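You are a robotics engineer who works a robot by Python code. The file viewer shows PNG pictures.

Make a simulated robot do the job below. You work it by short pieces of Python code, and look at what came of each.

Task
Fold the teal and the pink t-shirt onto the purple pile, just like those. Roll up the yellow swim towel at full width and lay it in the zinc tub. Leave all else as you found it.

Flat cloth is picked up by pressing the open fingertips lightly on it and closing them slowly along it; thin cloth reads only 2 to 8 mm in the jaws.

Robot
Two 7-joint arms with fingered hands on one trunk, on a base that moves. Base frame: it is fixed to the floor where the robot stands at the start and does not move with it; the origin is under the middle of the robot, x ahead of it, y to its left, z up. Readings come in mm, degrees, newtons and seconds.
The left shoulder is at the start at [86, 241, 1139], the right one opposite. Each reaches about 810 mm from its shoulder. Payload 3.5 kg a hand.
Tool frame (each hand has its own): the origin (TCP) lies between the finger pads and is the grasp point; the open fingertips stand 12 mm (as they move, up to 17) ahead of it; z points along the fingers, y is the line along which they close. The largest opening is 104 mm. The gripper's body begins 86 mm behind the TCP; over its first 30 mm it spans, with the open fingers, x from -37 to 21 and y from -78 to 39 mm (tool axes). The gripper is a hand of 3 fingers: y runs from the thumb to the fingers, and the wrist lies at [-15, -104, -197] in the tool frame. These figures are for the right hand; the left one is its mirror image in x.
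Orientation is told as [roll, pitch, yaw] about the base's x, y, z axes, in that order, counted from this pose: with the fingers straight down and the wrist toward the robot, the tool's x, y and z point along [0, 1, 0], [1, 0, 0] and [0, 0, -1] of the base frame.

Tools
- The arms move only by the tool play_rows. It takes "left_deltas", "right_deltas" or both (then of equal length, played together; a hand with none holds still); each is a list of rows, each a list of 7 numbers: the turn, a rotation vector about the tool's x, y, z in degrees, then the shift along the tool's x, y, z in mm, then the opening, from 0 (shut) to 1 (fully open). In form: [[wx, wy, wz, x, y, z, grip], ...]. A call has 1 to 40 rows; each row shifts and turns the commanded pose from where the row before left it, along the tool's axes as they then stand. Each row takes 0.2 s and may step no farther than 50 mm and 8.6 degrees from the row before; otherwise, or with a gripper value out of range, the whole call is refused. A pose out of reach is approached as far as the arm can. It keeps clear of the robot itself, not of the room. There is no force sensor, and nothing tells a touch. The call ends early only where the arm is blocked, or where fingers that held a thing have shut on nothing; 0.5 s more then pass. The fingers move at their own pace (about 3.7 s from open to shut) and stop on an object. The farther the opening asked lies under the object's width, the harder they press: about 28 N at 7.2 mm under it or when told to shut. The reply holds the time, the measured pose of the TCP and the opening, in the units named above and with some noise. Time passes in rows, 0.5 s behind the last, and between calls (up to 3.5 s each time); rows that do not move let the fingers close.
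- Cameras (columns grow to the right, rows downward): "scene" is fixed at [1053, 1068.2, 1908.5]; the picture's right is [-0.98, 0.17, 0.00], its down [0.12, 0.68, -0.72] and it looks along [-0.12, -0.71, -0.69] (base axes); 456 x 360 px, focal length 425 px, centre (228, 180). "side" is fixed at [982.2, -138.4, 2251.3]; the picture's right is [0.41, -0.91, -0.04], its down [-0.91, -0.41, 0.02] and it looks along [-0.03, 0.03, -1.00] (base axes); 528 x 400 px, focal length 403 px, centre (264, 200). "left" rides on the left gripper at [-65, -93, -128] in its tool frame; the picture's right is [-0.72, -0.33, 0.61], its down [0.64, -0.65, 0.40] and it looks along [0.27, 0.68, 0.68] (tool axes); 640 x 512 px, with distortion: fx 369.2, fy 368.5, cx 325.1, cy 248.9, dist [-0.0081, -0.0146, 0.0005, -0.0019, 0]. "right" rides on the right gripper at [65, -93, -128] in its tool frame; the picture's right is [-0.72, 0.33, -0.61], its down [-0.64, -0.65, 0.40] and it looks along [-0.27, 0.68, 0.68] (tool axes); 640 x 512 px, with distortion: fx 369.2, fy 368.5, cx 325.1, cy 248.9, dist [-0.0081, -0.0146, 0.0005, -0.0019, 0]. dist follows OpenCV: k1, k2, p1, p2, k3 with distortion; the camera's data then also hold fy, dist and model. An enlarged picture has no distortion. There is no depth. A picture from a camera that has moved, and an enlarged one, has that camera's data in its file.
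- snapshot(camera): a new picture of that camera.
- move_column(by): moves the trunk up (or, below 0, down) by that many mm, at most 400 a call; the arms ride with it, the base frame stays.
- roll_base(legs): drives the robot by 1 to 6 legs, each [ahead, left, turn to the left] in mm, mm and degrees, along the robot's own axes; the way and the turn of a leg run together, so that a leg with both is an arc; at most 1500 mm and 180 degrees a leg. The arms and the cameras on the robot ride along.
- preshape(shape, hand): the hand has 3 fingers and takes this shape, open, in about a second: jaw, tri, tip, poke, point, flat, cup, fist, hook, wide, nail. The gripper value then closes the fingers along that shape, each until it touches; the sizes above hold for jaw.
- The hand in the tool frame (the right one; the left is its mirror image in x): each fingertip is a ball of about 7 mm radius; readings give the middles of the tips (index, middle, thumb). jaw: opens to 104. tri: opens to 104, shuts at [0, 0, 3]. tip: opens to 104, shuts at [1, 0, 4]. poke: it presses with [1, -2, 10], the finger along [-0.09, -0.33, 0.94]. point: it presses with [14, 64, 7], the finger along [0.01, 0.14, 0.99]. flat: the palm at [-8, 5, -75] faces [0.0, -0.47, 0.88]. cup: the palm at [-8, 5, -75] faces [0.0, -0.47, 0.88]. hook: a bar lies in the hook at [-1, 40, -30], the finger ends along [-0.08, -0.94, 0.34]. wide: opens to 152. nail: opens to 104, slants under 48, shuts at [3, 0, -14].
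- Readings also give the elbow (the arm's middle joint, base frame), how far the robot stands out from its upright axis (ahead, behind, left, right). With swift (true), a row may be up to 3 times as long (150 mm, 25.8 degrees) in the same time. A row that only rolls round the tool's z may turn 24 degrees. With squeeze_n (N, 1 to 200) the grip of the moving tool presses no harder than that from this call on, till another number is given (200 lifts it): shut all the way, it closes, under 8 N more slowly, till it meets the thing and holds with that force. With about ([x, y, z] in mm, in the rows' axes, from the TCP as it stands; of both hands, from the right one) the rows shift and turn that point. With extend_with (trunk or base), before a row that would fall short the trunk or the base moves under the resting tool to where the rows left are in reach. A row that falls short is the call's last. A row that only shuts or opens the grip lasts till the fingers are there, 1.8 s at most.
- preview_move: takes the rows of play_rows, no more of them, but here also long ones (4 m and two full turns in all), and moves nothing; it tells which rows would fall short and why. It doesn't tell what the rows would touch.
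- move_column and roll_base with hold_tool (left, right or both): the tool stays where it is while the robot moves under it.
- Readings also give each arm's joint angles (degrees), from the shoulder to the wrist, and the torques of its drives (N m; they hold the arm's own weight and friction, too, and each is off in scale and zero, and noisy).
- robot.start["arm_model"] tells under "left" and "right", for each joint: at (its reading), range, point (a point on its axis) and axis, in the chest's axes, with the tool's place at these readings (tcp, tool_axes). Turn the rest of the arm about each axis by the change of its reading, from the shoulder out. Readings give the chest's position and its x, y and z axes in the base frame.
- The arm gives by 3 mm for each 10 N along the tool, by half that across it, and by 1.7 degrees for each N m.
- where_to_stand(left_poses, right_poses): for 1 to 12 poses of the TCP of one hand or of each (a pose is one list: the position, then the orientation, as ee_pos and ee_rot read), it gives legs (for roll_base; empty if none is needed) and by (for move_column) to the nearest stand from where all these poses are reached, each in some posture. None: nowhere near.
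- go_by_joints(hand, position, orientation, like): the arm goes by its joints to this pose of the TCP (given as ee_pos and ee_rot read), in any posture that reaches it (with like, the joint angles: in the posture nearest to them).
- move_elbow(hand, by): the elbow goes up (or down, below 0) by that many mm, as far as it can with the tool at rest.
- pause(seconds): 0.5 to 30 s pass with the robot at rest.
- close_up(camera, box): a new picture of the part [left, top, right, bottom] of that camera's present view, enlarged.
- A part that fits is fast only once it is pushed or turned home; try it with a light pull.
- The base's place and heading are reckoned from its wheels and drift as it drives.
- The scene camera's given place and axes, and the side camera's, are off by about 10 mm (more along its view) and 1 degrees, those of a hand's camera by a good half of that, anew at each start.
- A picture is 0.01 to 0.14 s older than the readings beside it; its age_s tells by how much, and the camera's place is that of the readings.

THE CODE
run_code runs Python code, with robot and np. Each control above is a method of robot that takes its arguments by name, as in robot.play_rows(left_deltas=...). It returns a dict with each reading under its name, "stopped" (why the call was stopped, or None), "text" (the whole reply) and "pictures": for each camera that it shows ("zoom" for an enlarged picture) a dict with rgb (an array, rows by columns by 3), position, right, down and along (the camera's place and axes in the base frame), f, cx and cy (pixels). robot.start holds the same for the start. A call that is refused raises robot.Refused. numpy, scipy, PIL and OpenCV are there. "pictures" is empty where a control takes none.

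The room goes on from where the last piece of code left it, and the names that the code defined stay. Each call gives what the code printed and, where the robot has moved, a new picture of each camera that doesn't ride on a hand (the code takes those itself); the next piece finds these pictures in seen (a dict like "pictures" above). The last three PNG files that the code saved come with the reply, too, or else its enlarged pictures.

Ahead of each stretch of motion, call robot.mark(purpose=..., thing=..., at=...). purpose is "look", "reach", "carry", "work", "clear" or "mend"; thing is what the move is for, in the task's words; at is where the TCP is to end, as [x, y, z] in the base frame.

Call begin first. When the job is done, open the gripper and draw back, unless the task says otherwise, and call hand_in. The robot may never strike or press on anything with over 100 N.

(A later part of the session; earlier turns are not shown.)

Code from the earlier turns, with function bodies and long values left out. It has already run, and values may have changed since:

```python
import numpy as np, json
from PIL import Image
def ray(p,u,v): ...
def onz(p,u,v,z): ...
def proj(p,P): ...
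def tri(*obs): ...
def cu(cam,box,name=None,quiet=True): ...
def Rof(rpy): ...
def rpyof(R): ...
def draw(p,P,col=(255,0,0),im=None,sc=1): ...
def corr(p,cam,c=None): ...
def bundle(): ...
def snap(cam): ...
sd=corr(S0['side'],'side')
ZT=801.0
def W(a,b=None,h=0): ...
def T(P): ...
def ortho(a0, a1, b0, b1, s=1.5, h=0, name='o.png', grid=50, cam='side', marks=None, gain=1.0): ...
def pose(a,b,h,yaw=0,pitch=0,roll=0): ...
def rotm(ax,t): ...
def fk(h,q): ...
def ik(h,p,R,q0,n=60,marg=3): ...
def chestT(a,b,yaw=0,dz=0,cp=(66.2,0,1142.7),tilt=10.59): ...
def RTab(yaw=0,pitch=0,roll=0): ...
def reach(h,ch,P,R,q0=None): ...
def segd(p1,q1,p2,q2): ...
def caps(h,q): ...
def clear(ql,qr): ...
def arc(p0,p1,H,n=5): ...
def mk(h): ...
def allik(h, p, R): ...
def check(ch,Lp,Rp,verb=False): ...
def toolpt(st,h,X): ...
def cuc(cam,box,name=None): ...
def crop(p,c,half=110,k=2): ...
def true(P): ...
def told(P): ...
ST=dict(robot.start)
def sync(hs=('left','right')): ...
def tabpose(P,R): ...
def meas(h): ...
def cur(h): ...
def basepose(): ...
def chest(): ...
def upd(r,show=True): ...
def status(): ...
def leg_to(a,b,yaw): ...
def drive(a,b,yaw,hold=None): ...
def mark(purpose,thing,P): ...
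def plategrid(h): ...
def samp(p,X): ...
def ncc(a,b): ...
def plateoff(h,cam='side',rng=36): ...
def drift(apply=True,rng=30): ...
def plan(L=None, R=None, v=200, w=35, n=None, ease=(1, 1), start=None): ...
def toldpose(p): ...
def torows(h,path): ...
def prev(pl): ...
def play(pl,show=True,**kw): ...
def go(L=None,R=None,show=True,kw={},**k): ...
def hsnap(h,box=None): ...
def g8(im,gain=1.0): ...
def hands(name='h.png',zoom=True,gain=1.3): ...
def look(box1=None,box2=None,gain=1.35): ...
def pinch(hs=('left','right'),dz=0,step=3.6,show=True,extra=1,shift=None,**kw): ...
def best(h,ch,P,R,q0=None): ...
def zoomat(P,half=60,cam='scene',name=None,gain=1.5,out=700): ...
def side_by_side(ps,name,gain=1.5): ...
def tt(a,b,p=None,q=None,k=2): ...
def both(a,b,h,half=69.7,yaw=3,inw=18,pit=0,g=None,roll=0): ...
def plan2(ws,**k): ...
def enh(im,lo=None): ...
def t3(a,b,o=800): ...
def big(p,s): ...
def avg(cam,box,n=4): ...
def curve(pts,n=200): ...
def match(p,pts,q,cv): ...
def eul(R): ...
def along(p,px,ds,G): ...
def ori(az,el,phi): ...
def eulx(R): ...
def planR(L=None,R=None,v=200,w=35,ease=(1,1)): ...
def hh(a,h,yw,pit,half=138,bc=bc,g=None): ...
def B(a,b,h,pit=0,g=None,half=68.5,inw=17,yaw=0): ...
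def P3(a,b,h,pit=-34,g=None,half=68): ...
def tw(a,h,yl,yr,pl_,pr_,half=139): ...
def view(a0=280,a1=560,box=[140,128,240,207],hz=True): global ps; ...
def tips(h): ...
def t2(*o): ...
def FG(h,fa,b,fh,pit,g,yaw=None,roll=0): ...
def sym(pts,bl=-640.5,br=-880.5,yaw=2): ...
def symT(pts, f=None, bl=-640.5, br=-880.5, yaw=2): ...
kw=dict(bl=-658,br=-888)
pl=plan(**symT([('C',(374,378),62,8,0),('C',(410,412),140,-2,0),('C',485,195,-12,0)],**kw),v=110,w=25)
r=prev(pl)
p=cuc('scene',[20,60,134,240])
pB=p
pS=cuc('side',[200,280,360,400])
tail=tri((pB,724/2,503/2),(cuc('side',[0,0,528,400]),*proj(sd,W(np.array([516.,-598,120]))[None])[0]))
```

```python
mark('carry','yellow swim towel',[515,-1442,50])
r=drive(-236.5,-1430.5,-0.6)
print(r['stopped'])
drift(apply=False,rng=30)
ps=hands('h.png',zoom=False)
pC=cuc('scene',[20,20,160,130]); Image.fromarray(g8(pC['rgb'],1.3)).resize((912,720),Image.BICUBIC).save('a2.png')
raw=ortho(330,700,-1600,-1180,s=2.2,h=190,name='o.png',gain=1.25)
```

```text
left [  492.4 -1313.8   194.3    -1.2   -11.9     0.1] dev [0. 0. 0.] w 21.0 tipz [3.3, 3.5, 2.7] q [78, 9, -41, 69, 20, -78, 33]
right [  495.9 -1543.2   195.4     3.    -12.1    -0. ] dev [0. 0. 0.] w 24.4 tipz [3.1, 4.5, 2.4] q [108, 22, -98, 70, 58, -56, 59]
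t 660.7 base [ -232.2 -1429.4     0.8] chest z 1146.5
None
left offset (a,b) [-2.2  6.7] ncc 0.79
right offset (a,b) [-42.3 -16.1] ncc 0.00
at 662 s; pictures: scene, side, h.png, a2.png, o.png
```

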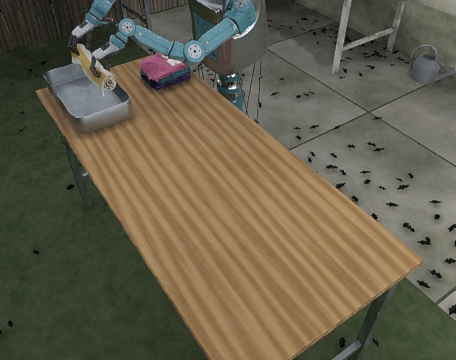

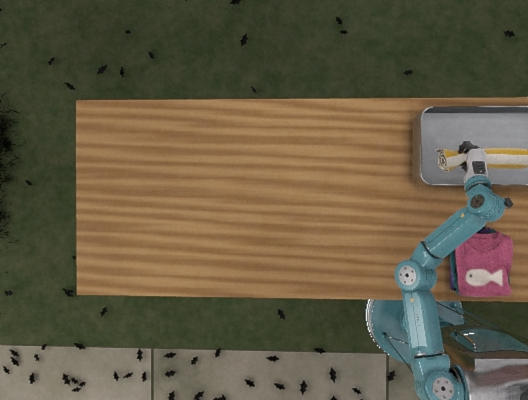

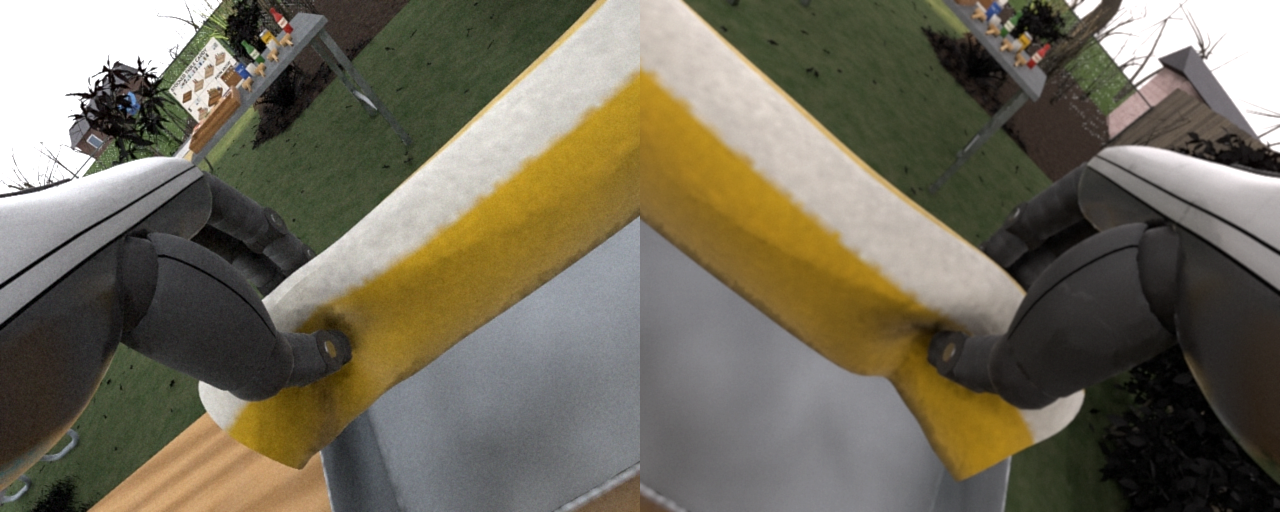

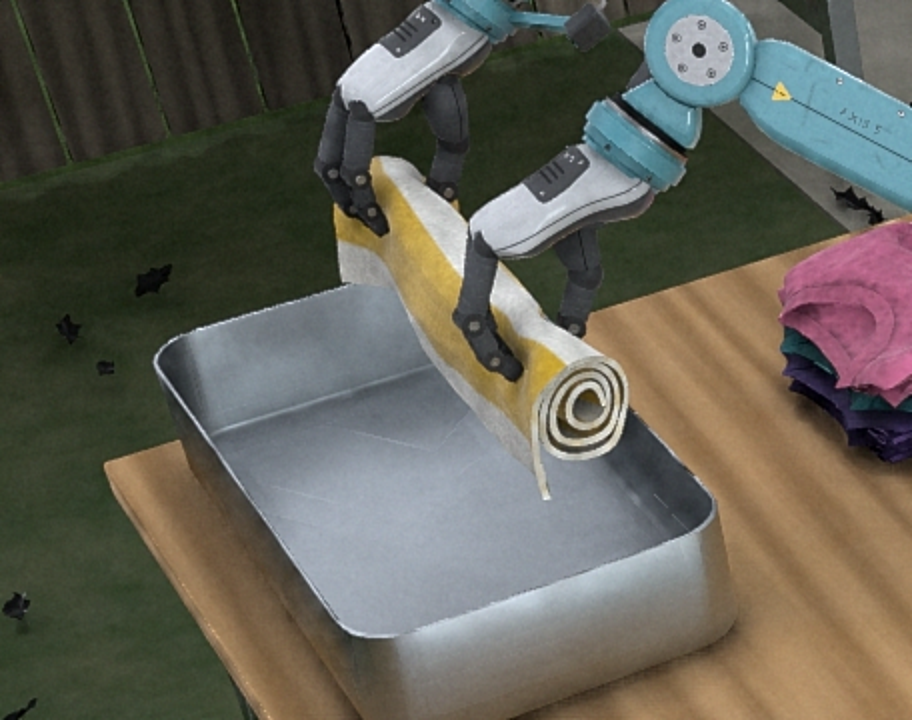

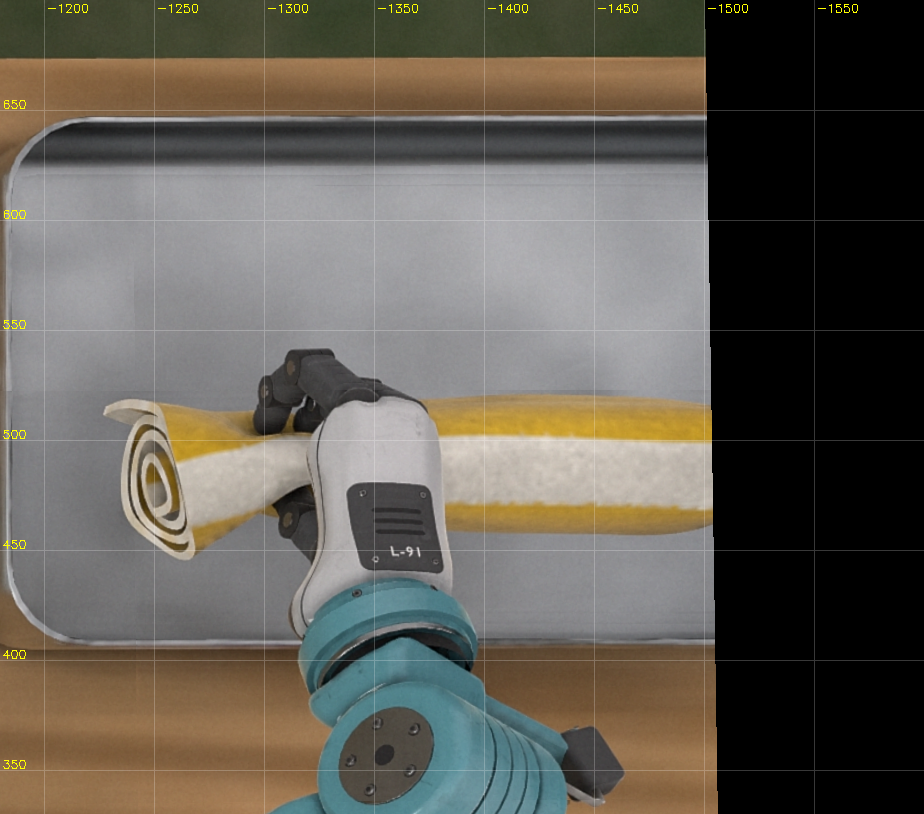

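```python
pL,pR=ps['left'],ps['right']
print('left rim',[T(onz(pL,*uv,ZT+93)).round() for uv in [(323,455),(331,508)]])
print('near rim',[T(onz(pL,*uv,ZT+93)).round() for uv in [(562,511),(638,468)]],[T(onz(pR,*uv,ZT+93)).round() for uv in [(2,486),(38,510)]])
print('right rim',[T(onz(pR,*uv,ZT+93)).round() for uv in [(370,460),(364,508)]])
print(cur('left'),cur('right'))
```

```text
left rim [array([  501., -1225.,    93.]), array([  469., -1223.,    93.])]
near rim [array([  416., -1343.,    93.]), array([  416., -1378.,    93.])] [array([  414., -1490.,    93.]), array([  414., -1506.,    93.])]
right rim [array([  528., -1676.,    93.]), array([  495., -1677.,    93.])]
[  492.4 -1313.8   194.3    -1.2   -11.9     0.1] [  495.9 -1543.2   195.4     3.    -12.1    -0. ]
at 662 s; pictures: none, as the robot has not moved
```

```python
kw=dict(bl=-1335,br=-1564.5)
pl=plan(**symT([('C',483,130,-12,0),('C',481,79,-12,0),('C',500,60,-14,0)],**kw),v=90,w=25)
pl_all=plan(**symT([('C',483,130,-12,0),('C',481,79,-12,0),('C',500,60,-14,0),('C',526,42,-19,0)],**kw),v=90,w=25)
r=prev(pl_all)
def viewT():
    global ps,pC
    ps=hands('h.png',zoom=False)
    pC=cuc('scene',[40,50,135,125]); Image.fromarray(g8(pC['rgb'],1.3)).resize((912,720),Image.BICUBIC).save('a2.png')
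    raw=ortho(380,700,-1600,-1180,s=2.2,h=30,name='o.png',gain=1.25)
if 'every row' in r['text']:
    mark('carry','yellow swim towel',[526,-1450,42])
    play(pl,squeeze_n=12); print(ST['left_elbow'],ST['right_elbow'])
    viewT()
```

```text
rows 12 every row is in reach
left fingertips at the last pose, as now bent (base frame): [[1367.0, -558.0, 846.0], [1359.0, -541.0, 846.0], [1335.0, -566.0, 837.0]]
right fingertips at the last pose, as now bent (base frame): [[1465.0, -751.0, 845.0], [1473.0, -765.0, 845.0], [1436.0, -769.0, 836.0]]
left [  500.2 -1335.7    60.6    -2.1   -13.9    -0.2] dev [ 0.2 -0.7  0.6] w 21.0 tipz [3.3, 3.5, 2.7] q [66, 6, -44, 62, 11, -60, 37]
right [  499.8 -1565.1    59.9     1.8   -13.9    -0. ] dev [-0.2 -0.6 -0.1] w 24.4 tipz [3.9, 4.5, 2.0] q [94, 23, -102, 68, 40, -45, 71]
t 665.3 base [ -232.1 -1429.9     0.8] chest z 1145.8
[906.0, -599.0, 989.0] [1196.0, -1108.0, 1102.0]
at 666 s; pictures: scene, side, h.png, a2.png, o.png
```

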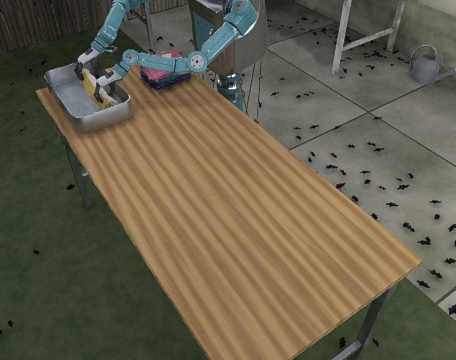

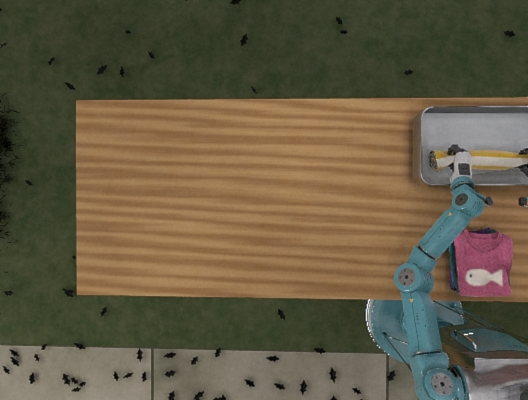

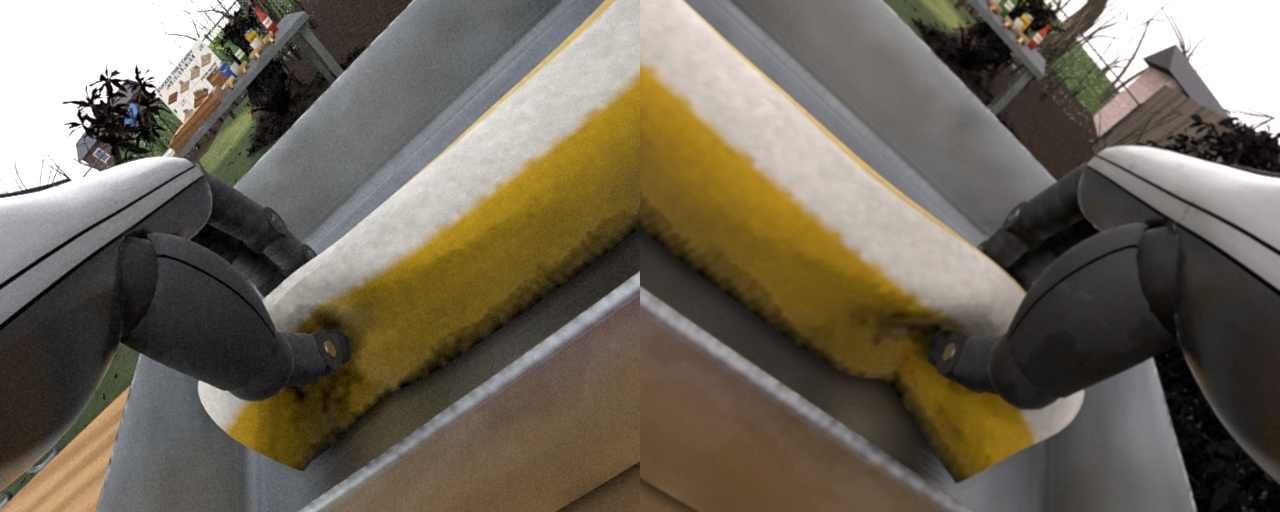

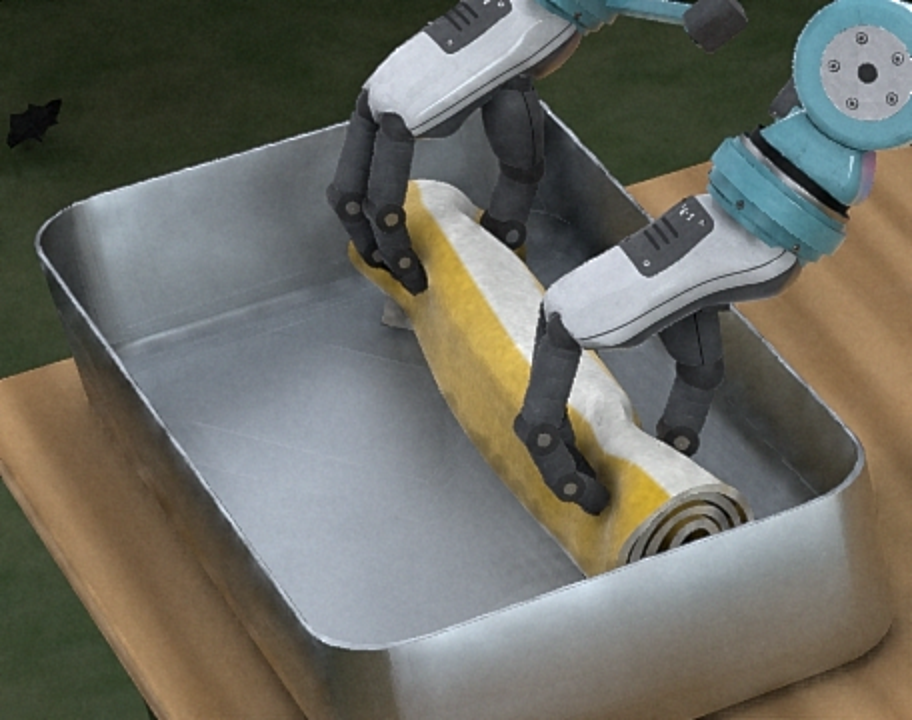

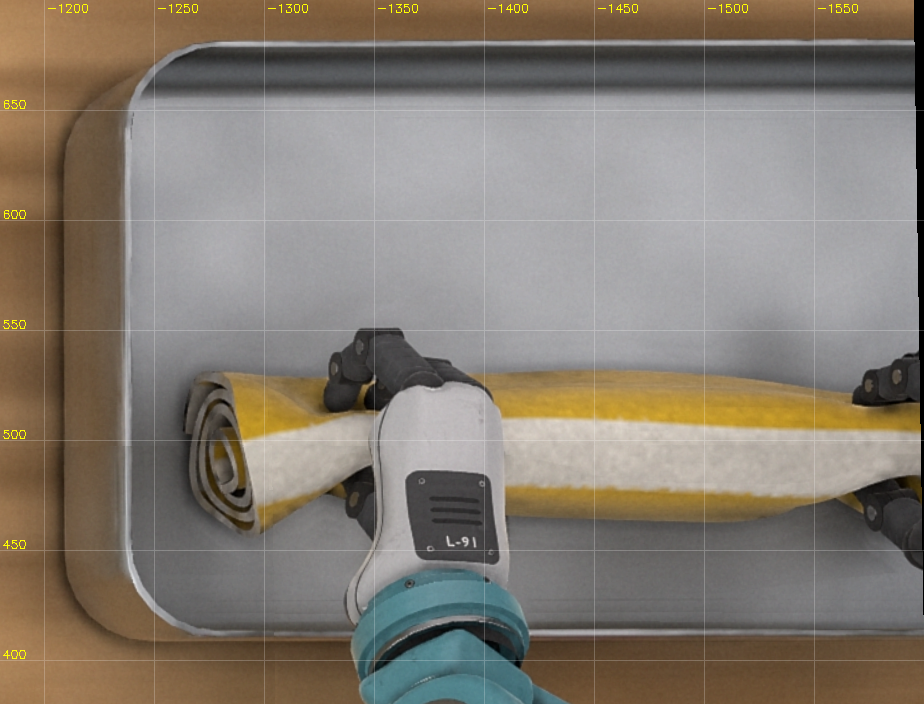

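```python
p=cuc('scene',[52,58,128,118]); Image.fromarray(g8(p['rgb'],1.5)).resize((1140,900),Image.BICUBIC).save('a2.png')
print(T(onz(pC,383/2,324/2,ZT+3)).round(),T(onz(pC,412/2,328/2,ZT+3)).round())
p=cuc('side',[415,135,503,201]); Image.fromarray(g8(p['rgb'],1.4)).resize((1056,800),Image.BICUBIC).save('a1.png')
```

```text
[  521. -1628.     3.] [  510. -1615.     3.]
at 666 s; pictures: a2.png, a1.png
```

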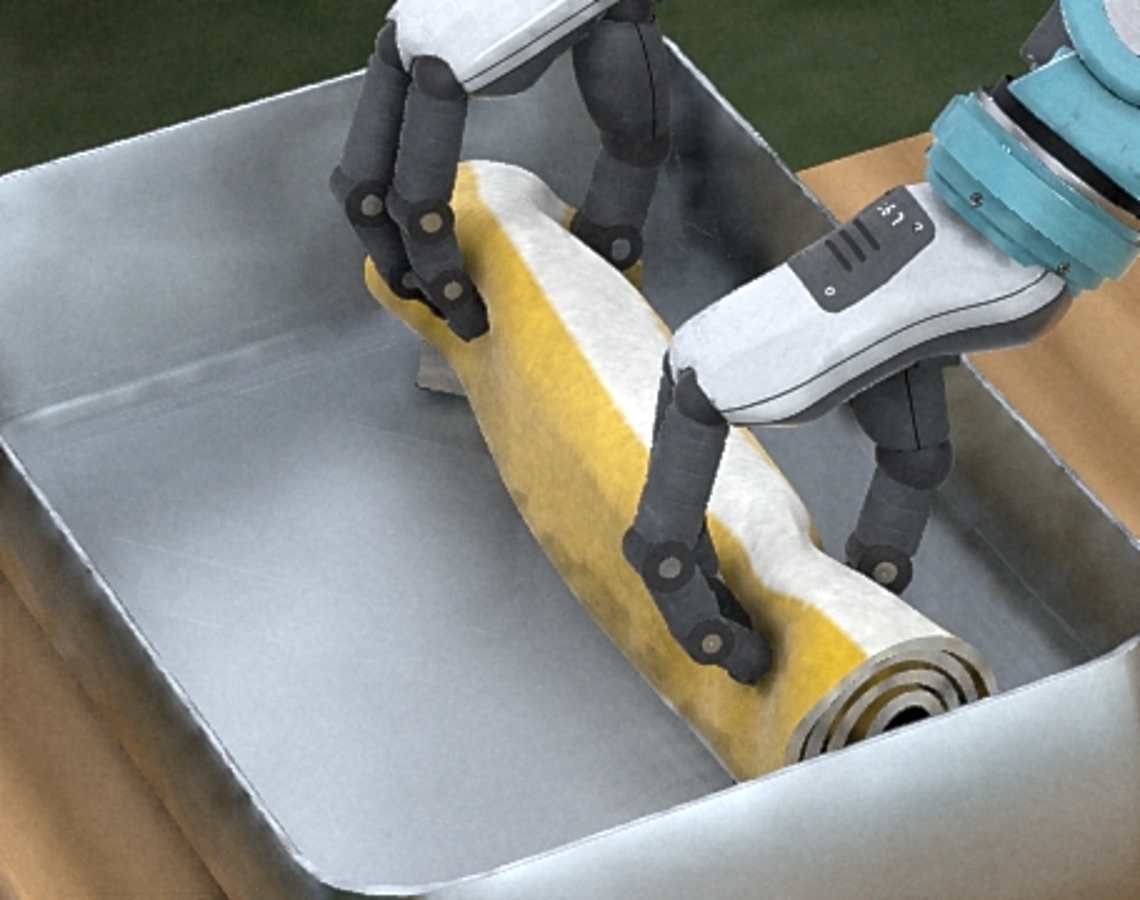

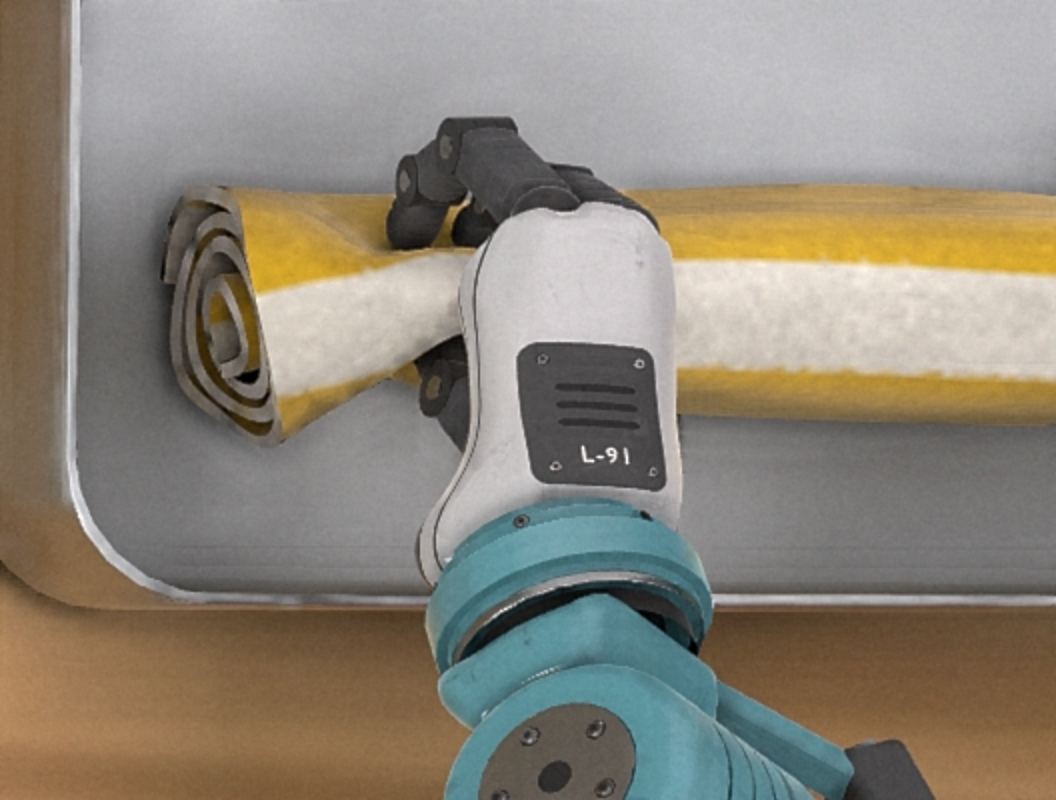

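```python
pl=plan(**symT([('C',519,56,-17,0),('C',532,43,-20,0)],**kw),v=45,w=25)
r=prev(pl)
if 'every row' in r['text']:
    mark('carry','yellow swim towel',[532,-1450,43])
    play(pl,squeeze_n=12); print(tips('left'),tips('right'))
    viewT()
```

```text
rows 7 every row is in reach
left fingertips at the last pose, as now bent (base frame): [[1372.0, -555.0, 847.0], [1364.0, -538.0, 847.0], [1341.0, -563.0, 838.0]]
right fingertips at the last pose, as now bent (base frame): [[1469.0, -748.0, 846.0], [1478.0, -762.0, 846.0], [1441.0, -767.0, 836.0]]
left [  531.3 -1335.7    44.8    -2.2   -19.9     0.1] dev [-0.7 -0.7  1.8] w 21.1 tipz [3.3, 3.8, 2.0] q [67, 3, -45, 50, 5, -46, 40]
right [  531.2 -1564.8    43.3     2.1   -20.2     0.1] dev [-0.8 -0.3  0.3] w 23.9 tipz [3.9, 4.5, 2.3] q [90, 19, -102, 57, 30, -37, 77]
t 667.6 base [ -232.1 -1429.9     0.8] chest z 1146.6
[[  549.3 -1343.7    47.9]
 [  550.9 -1325.5    47.7]
 [  519.4 -1335.9    38.4]] [[  549.8 -1559.3    46.1]
 [  551.2 -1575.4    45.7]
 [  517.  -1562.9    35.7]]
at 668 s; pictures: scene, side, h.png, a2.png, o.png
```

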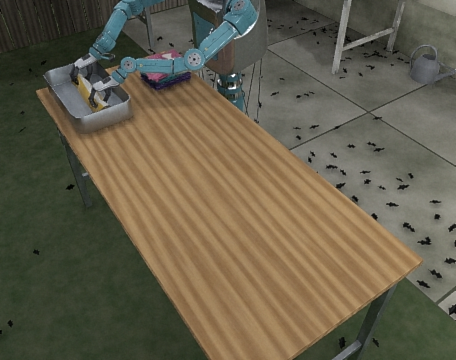

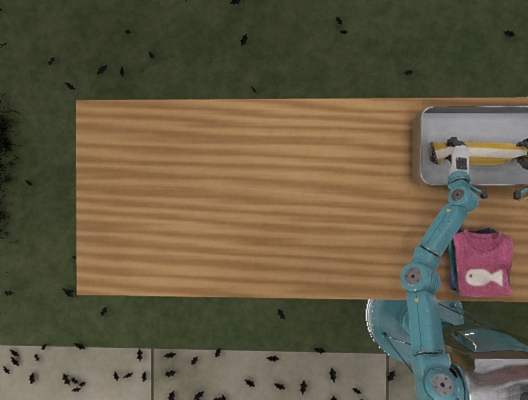

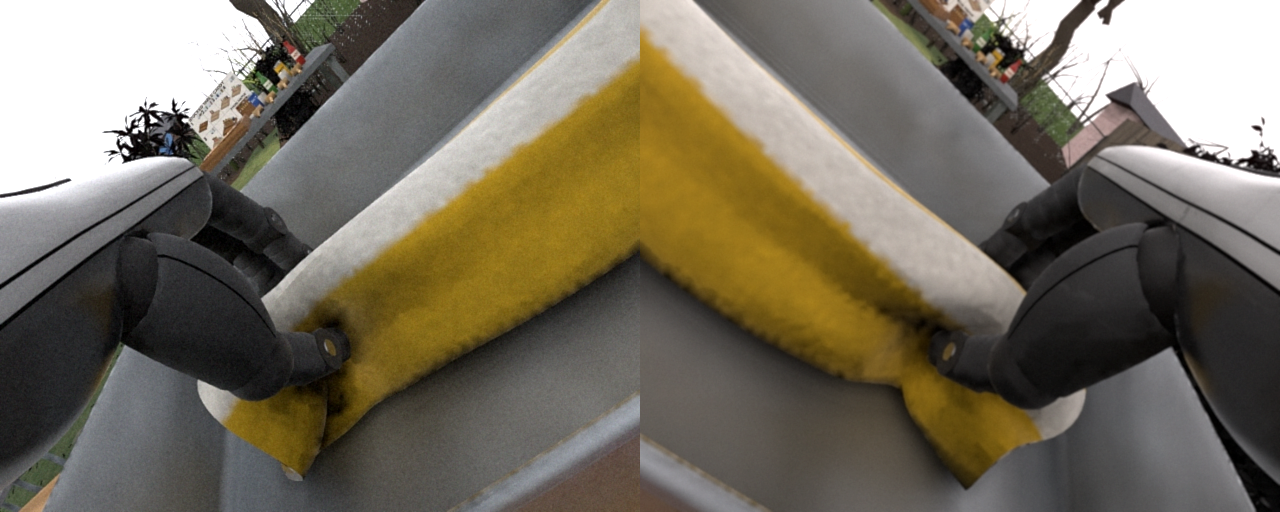

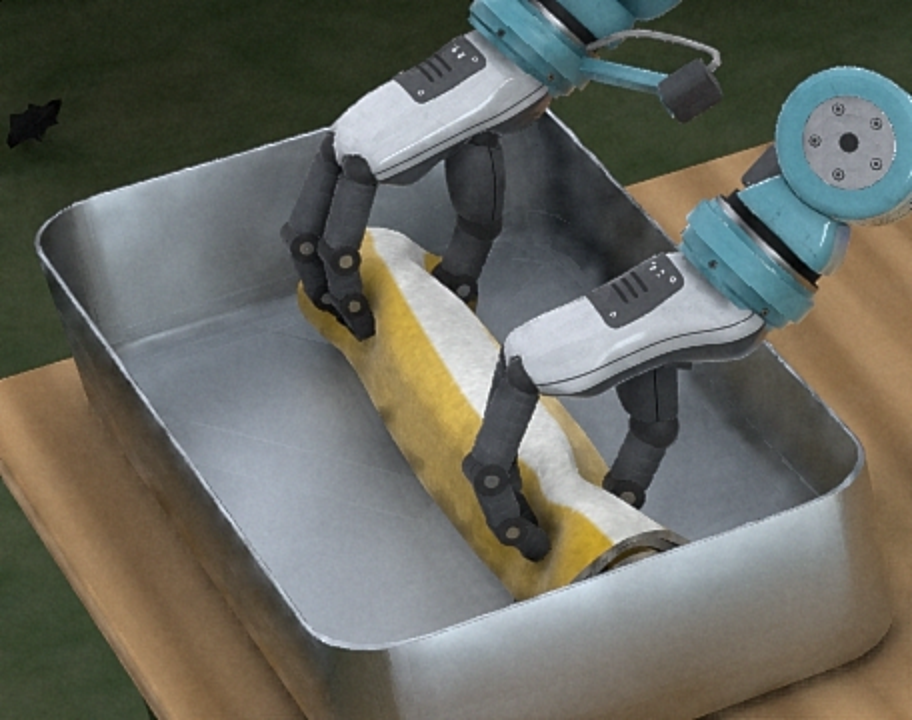

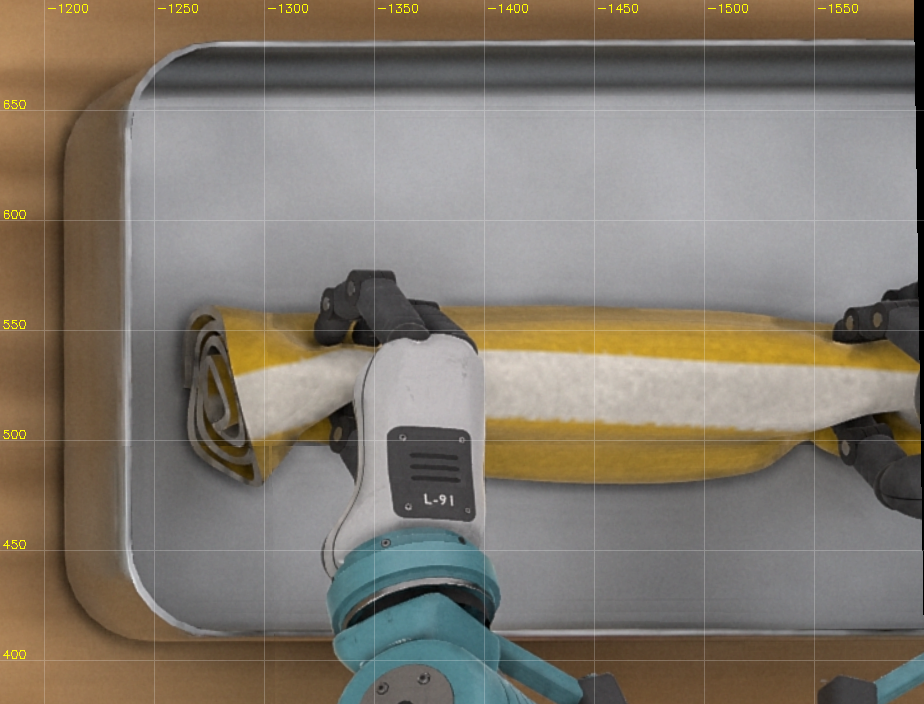

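```python
pl=plan(**symT([('C',531,50,-19,0.42),('C',529,68,-17,0.66),('C',516,140,-14,0.8),('C',400,290,-10,1.0)],**kw),v=150,w=25)
r=prev(pl)
if 'every row' in r['text']:
    mark('clear','yellow swim towel',[400,-1450,290])
    play(pl,squeeze_n=12); print(ST['left_elbow'],ST['right_elbow'])
    viewT()
```

```text
rows 24 every row is in reach
left fingertips at the last pose, as now bent (base frame): [[1254.0, -615.0, 1091.0], [1248.0, -598.0, 1091.0], [1223.0, -623.0, 1087.0]]
right fingertips at the last pose, as now bent (base frame): [[1352.0, -808.0, 1090.0], [1361.0, -822.0, 1090.0], [1323.0, -826.0, 1086.0]]
left [  399.1 -1335.3   291.2    -2.2   -10.1     0.2] dev [-0.9 -0.3  1.2] w 97.9 tipz [3.9, 4.0, 1.3] q [85, 12, -42, 91, 29, -102, 41]
right [  400.1 -1565.7   289.7     2.    -10.2    -0.1] dev [ 0.1 -1.2 -0.3] w 102.6 tipz [4.0, 3.9, 2.3] q [121, 35, -95, 96, 66, -72, 64]
t 673.1 base [ -232.1 -1429.9     0.8] chest z 1146.6
[919.0, -554.0, 1086.0] [1188.0, -1176.0, 1233.0]
at 677 s; pictures: scene, side, h.png, a2.png, o.png
```

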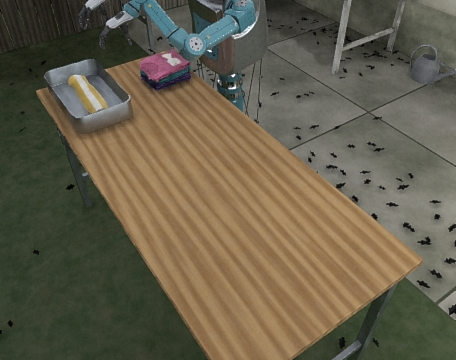

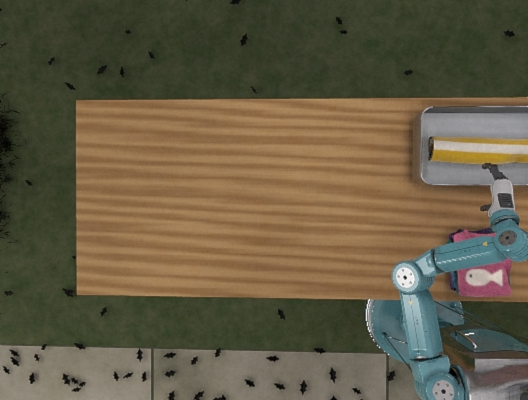

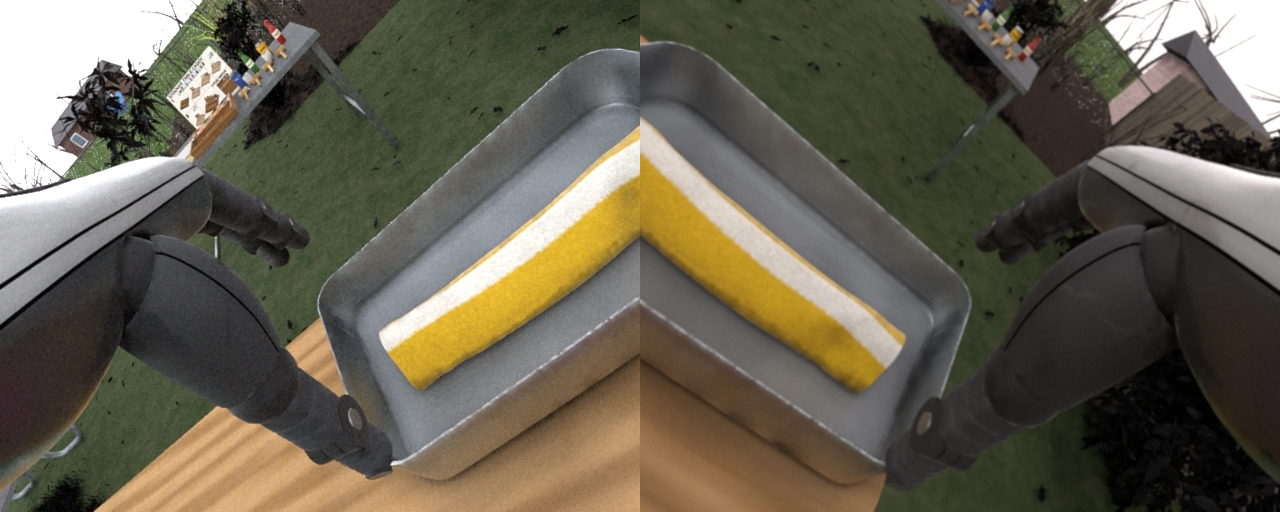

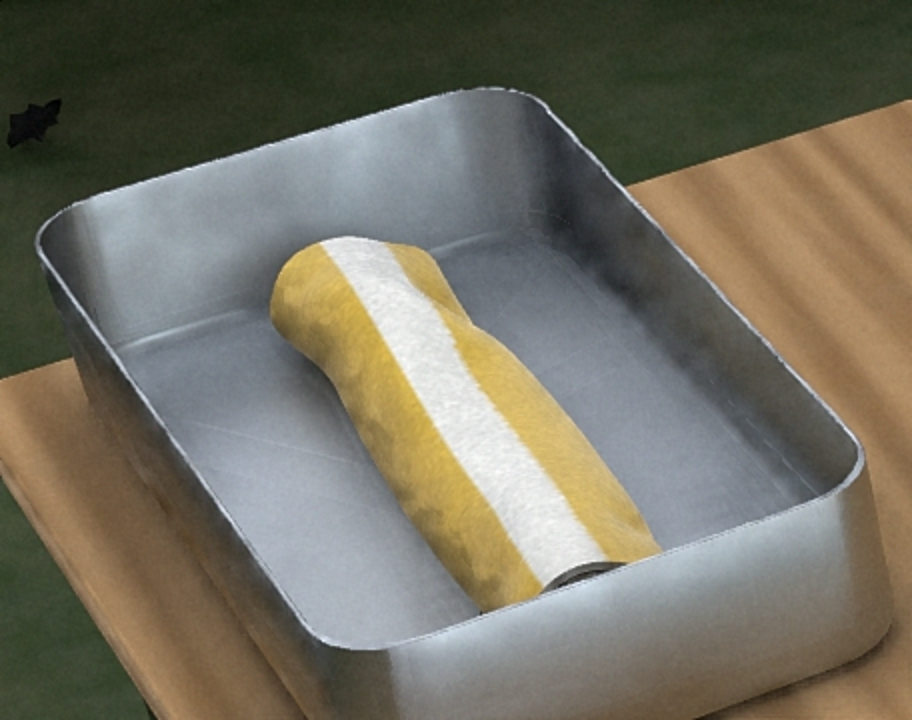

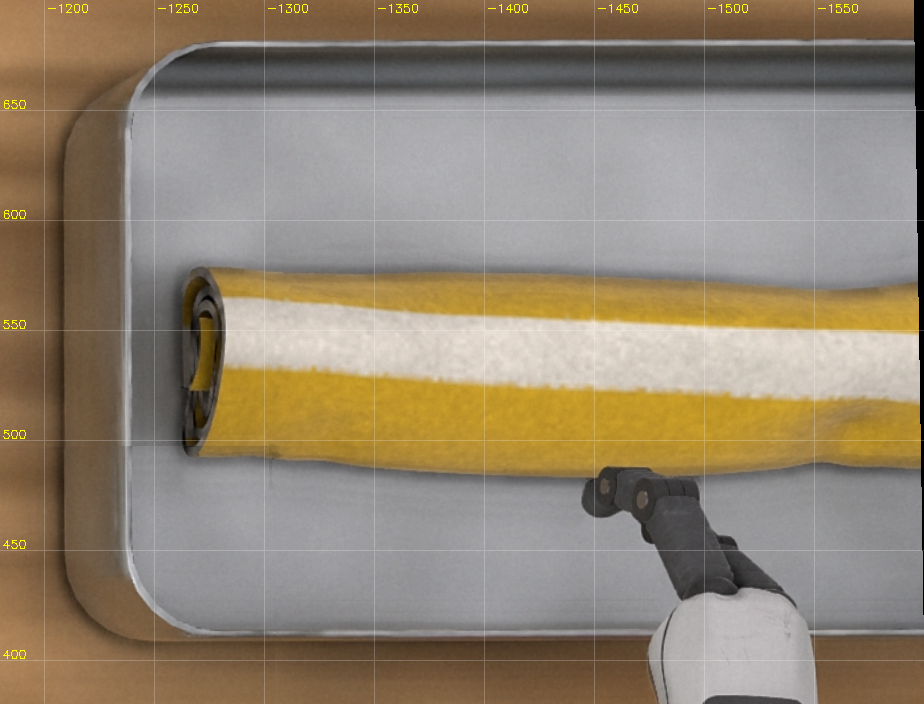

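```python
r=robot.pause(seconds=4); upd(r,False)
pL=hsnap('left',[350,90,640,420]); pR=hsnap('right',[0,90,300,420])
Image.fromarray(np.hstack([g8(pL['rgb'],1.2),g8(pR['rgb'],1.2)])).save('h.png')
pP=cuc('scene',[128,40,204,100]); pP2=cuc('side',[432,220,528,305])
Image.fromarray(np.hstack([np.array(Image.fromarray(g8(pP['rgb'],1.3)).resize((760,600),Image.BICUBIC)),np.array(Image.fromarray(g8(pP2['rgb'],1.3)).resize((792,600),Image.BICUBIC))])).save('a1.png')
p0=robot.start['pictures']
now=cuc('scene',[0,0,456,360])
Image.fromarray(np.hstack([g8(p0['scene']['rgb'],1.3),g8(now['rgb'],1.3)])).resize((1824,720),Image.BICUBIC).save('a2.png')
print('ends',T(onz(ps['left'],400,365,ZT+35)).round(),T(onz(ps['right'],247,366,ZT+35)).round())
print('stripe',T(tri((ps['left'],383,341),(sd,*proj(sd,W(np.array([548.,-1281,30]))[None])[0]))[0]).round())
status()
```

```text
ends [  531. -1269.    35.] [  530. -1631.    35.]
stripe [  547. -1272.    63.]
left [  399.2 -1335.4   291.     -2.2   -10.      0.2] dev [-0.8 -0.4  1. ] w 97.9 tipz [3.9, 4.0, 1.3] q [85, 12, -42, 91, 29, -102, 41]
right [  399.9 -1565.8   289.8     2.    -10.2    -0.1] dev [-0.1 -1.3 -0.2] w 102.6 tipz [4.0, 3.9, 2.3] q [121, 35, -95, 96, 66, -72, 64]
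t 683.4 base [ -232.1 -1429.9     0.8] chest z 1146.6
at 687 s; pictures: scene, side, h.png, a1.png, a2.png
```

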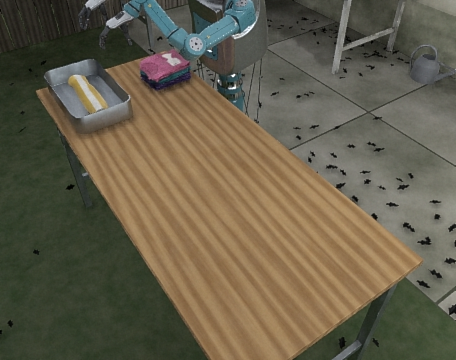

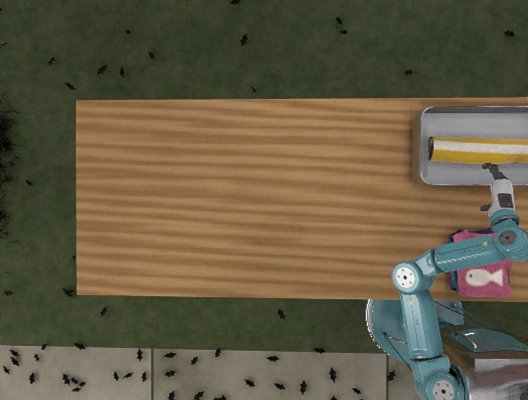

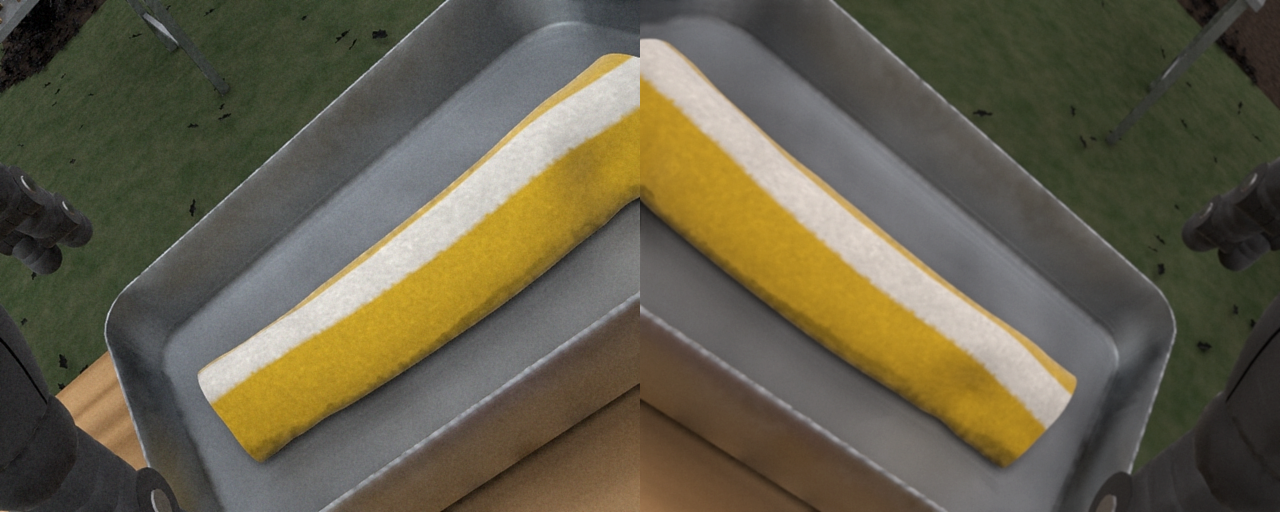

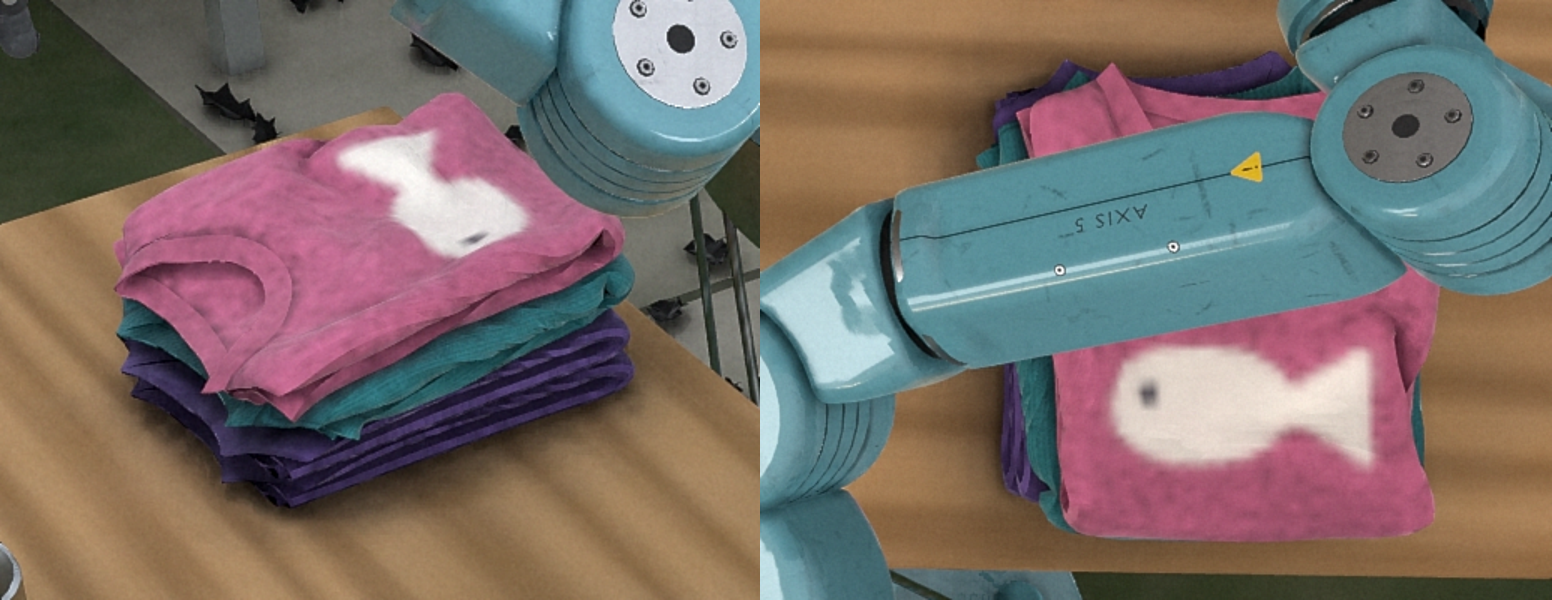

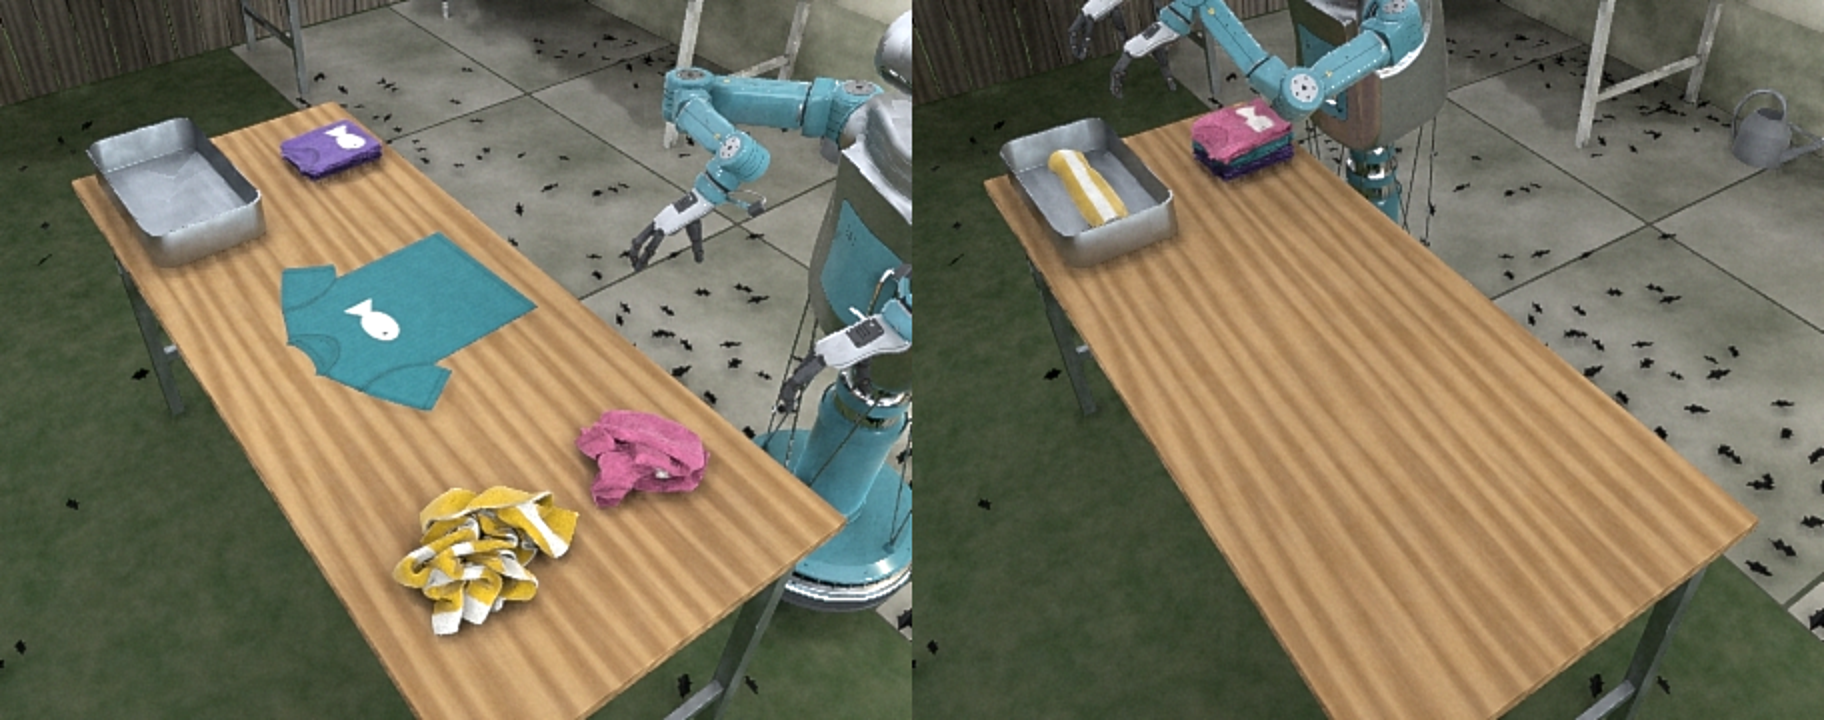

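Request:
hand_in()

```text
Handed in.
```

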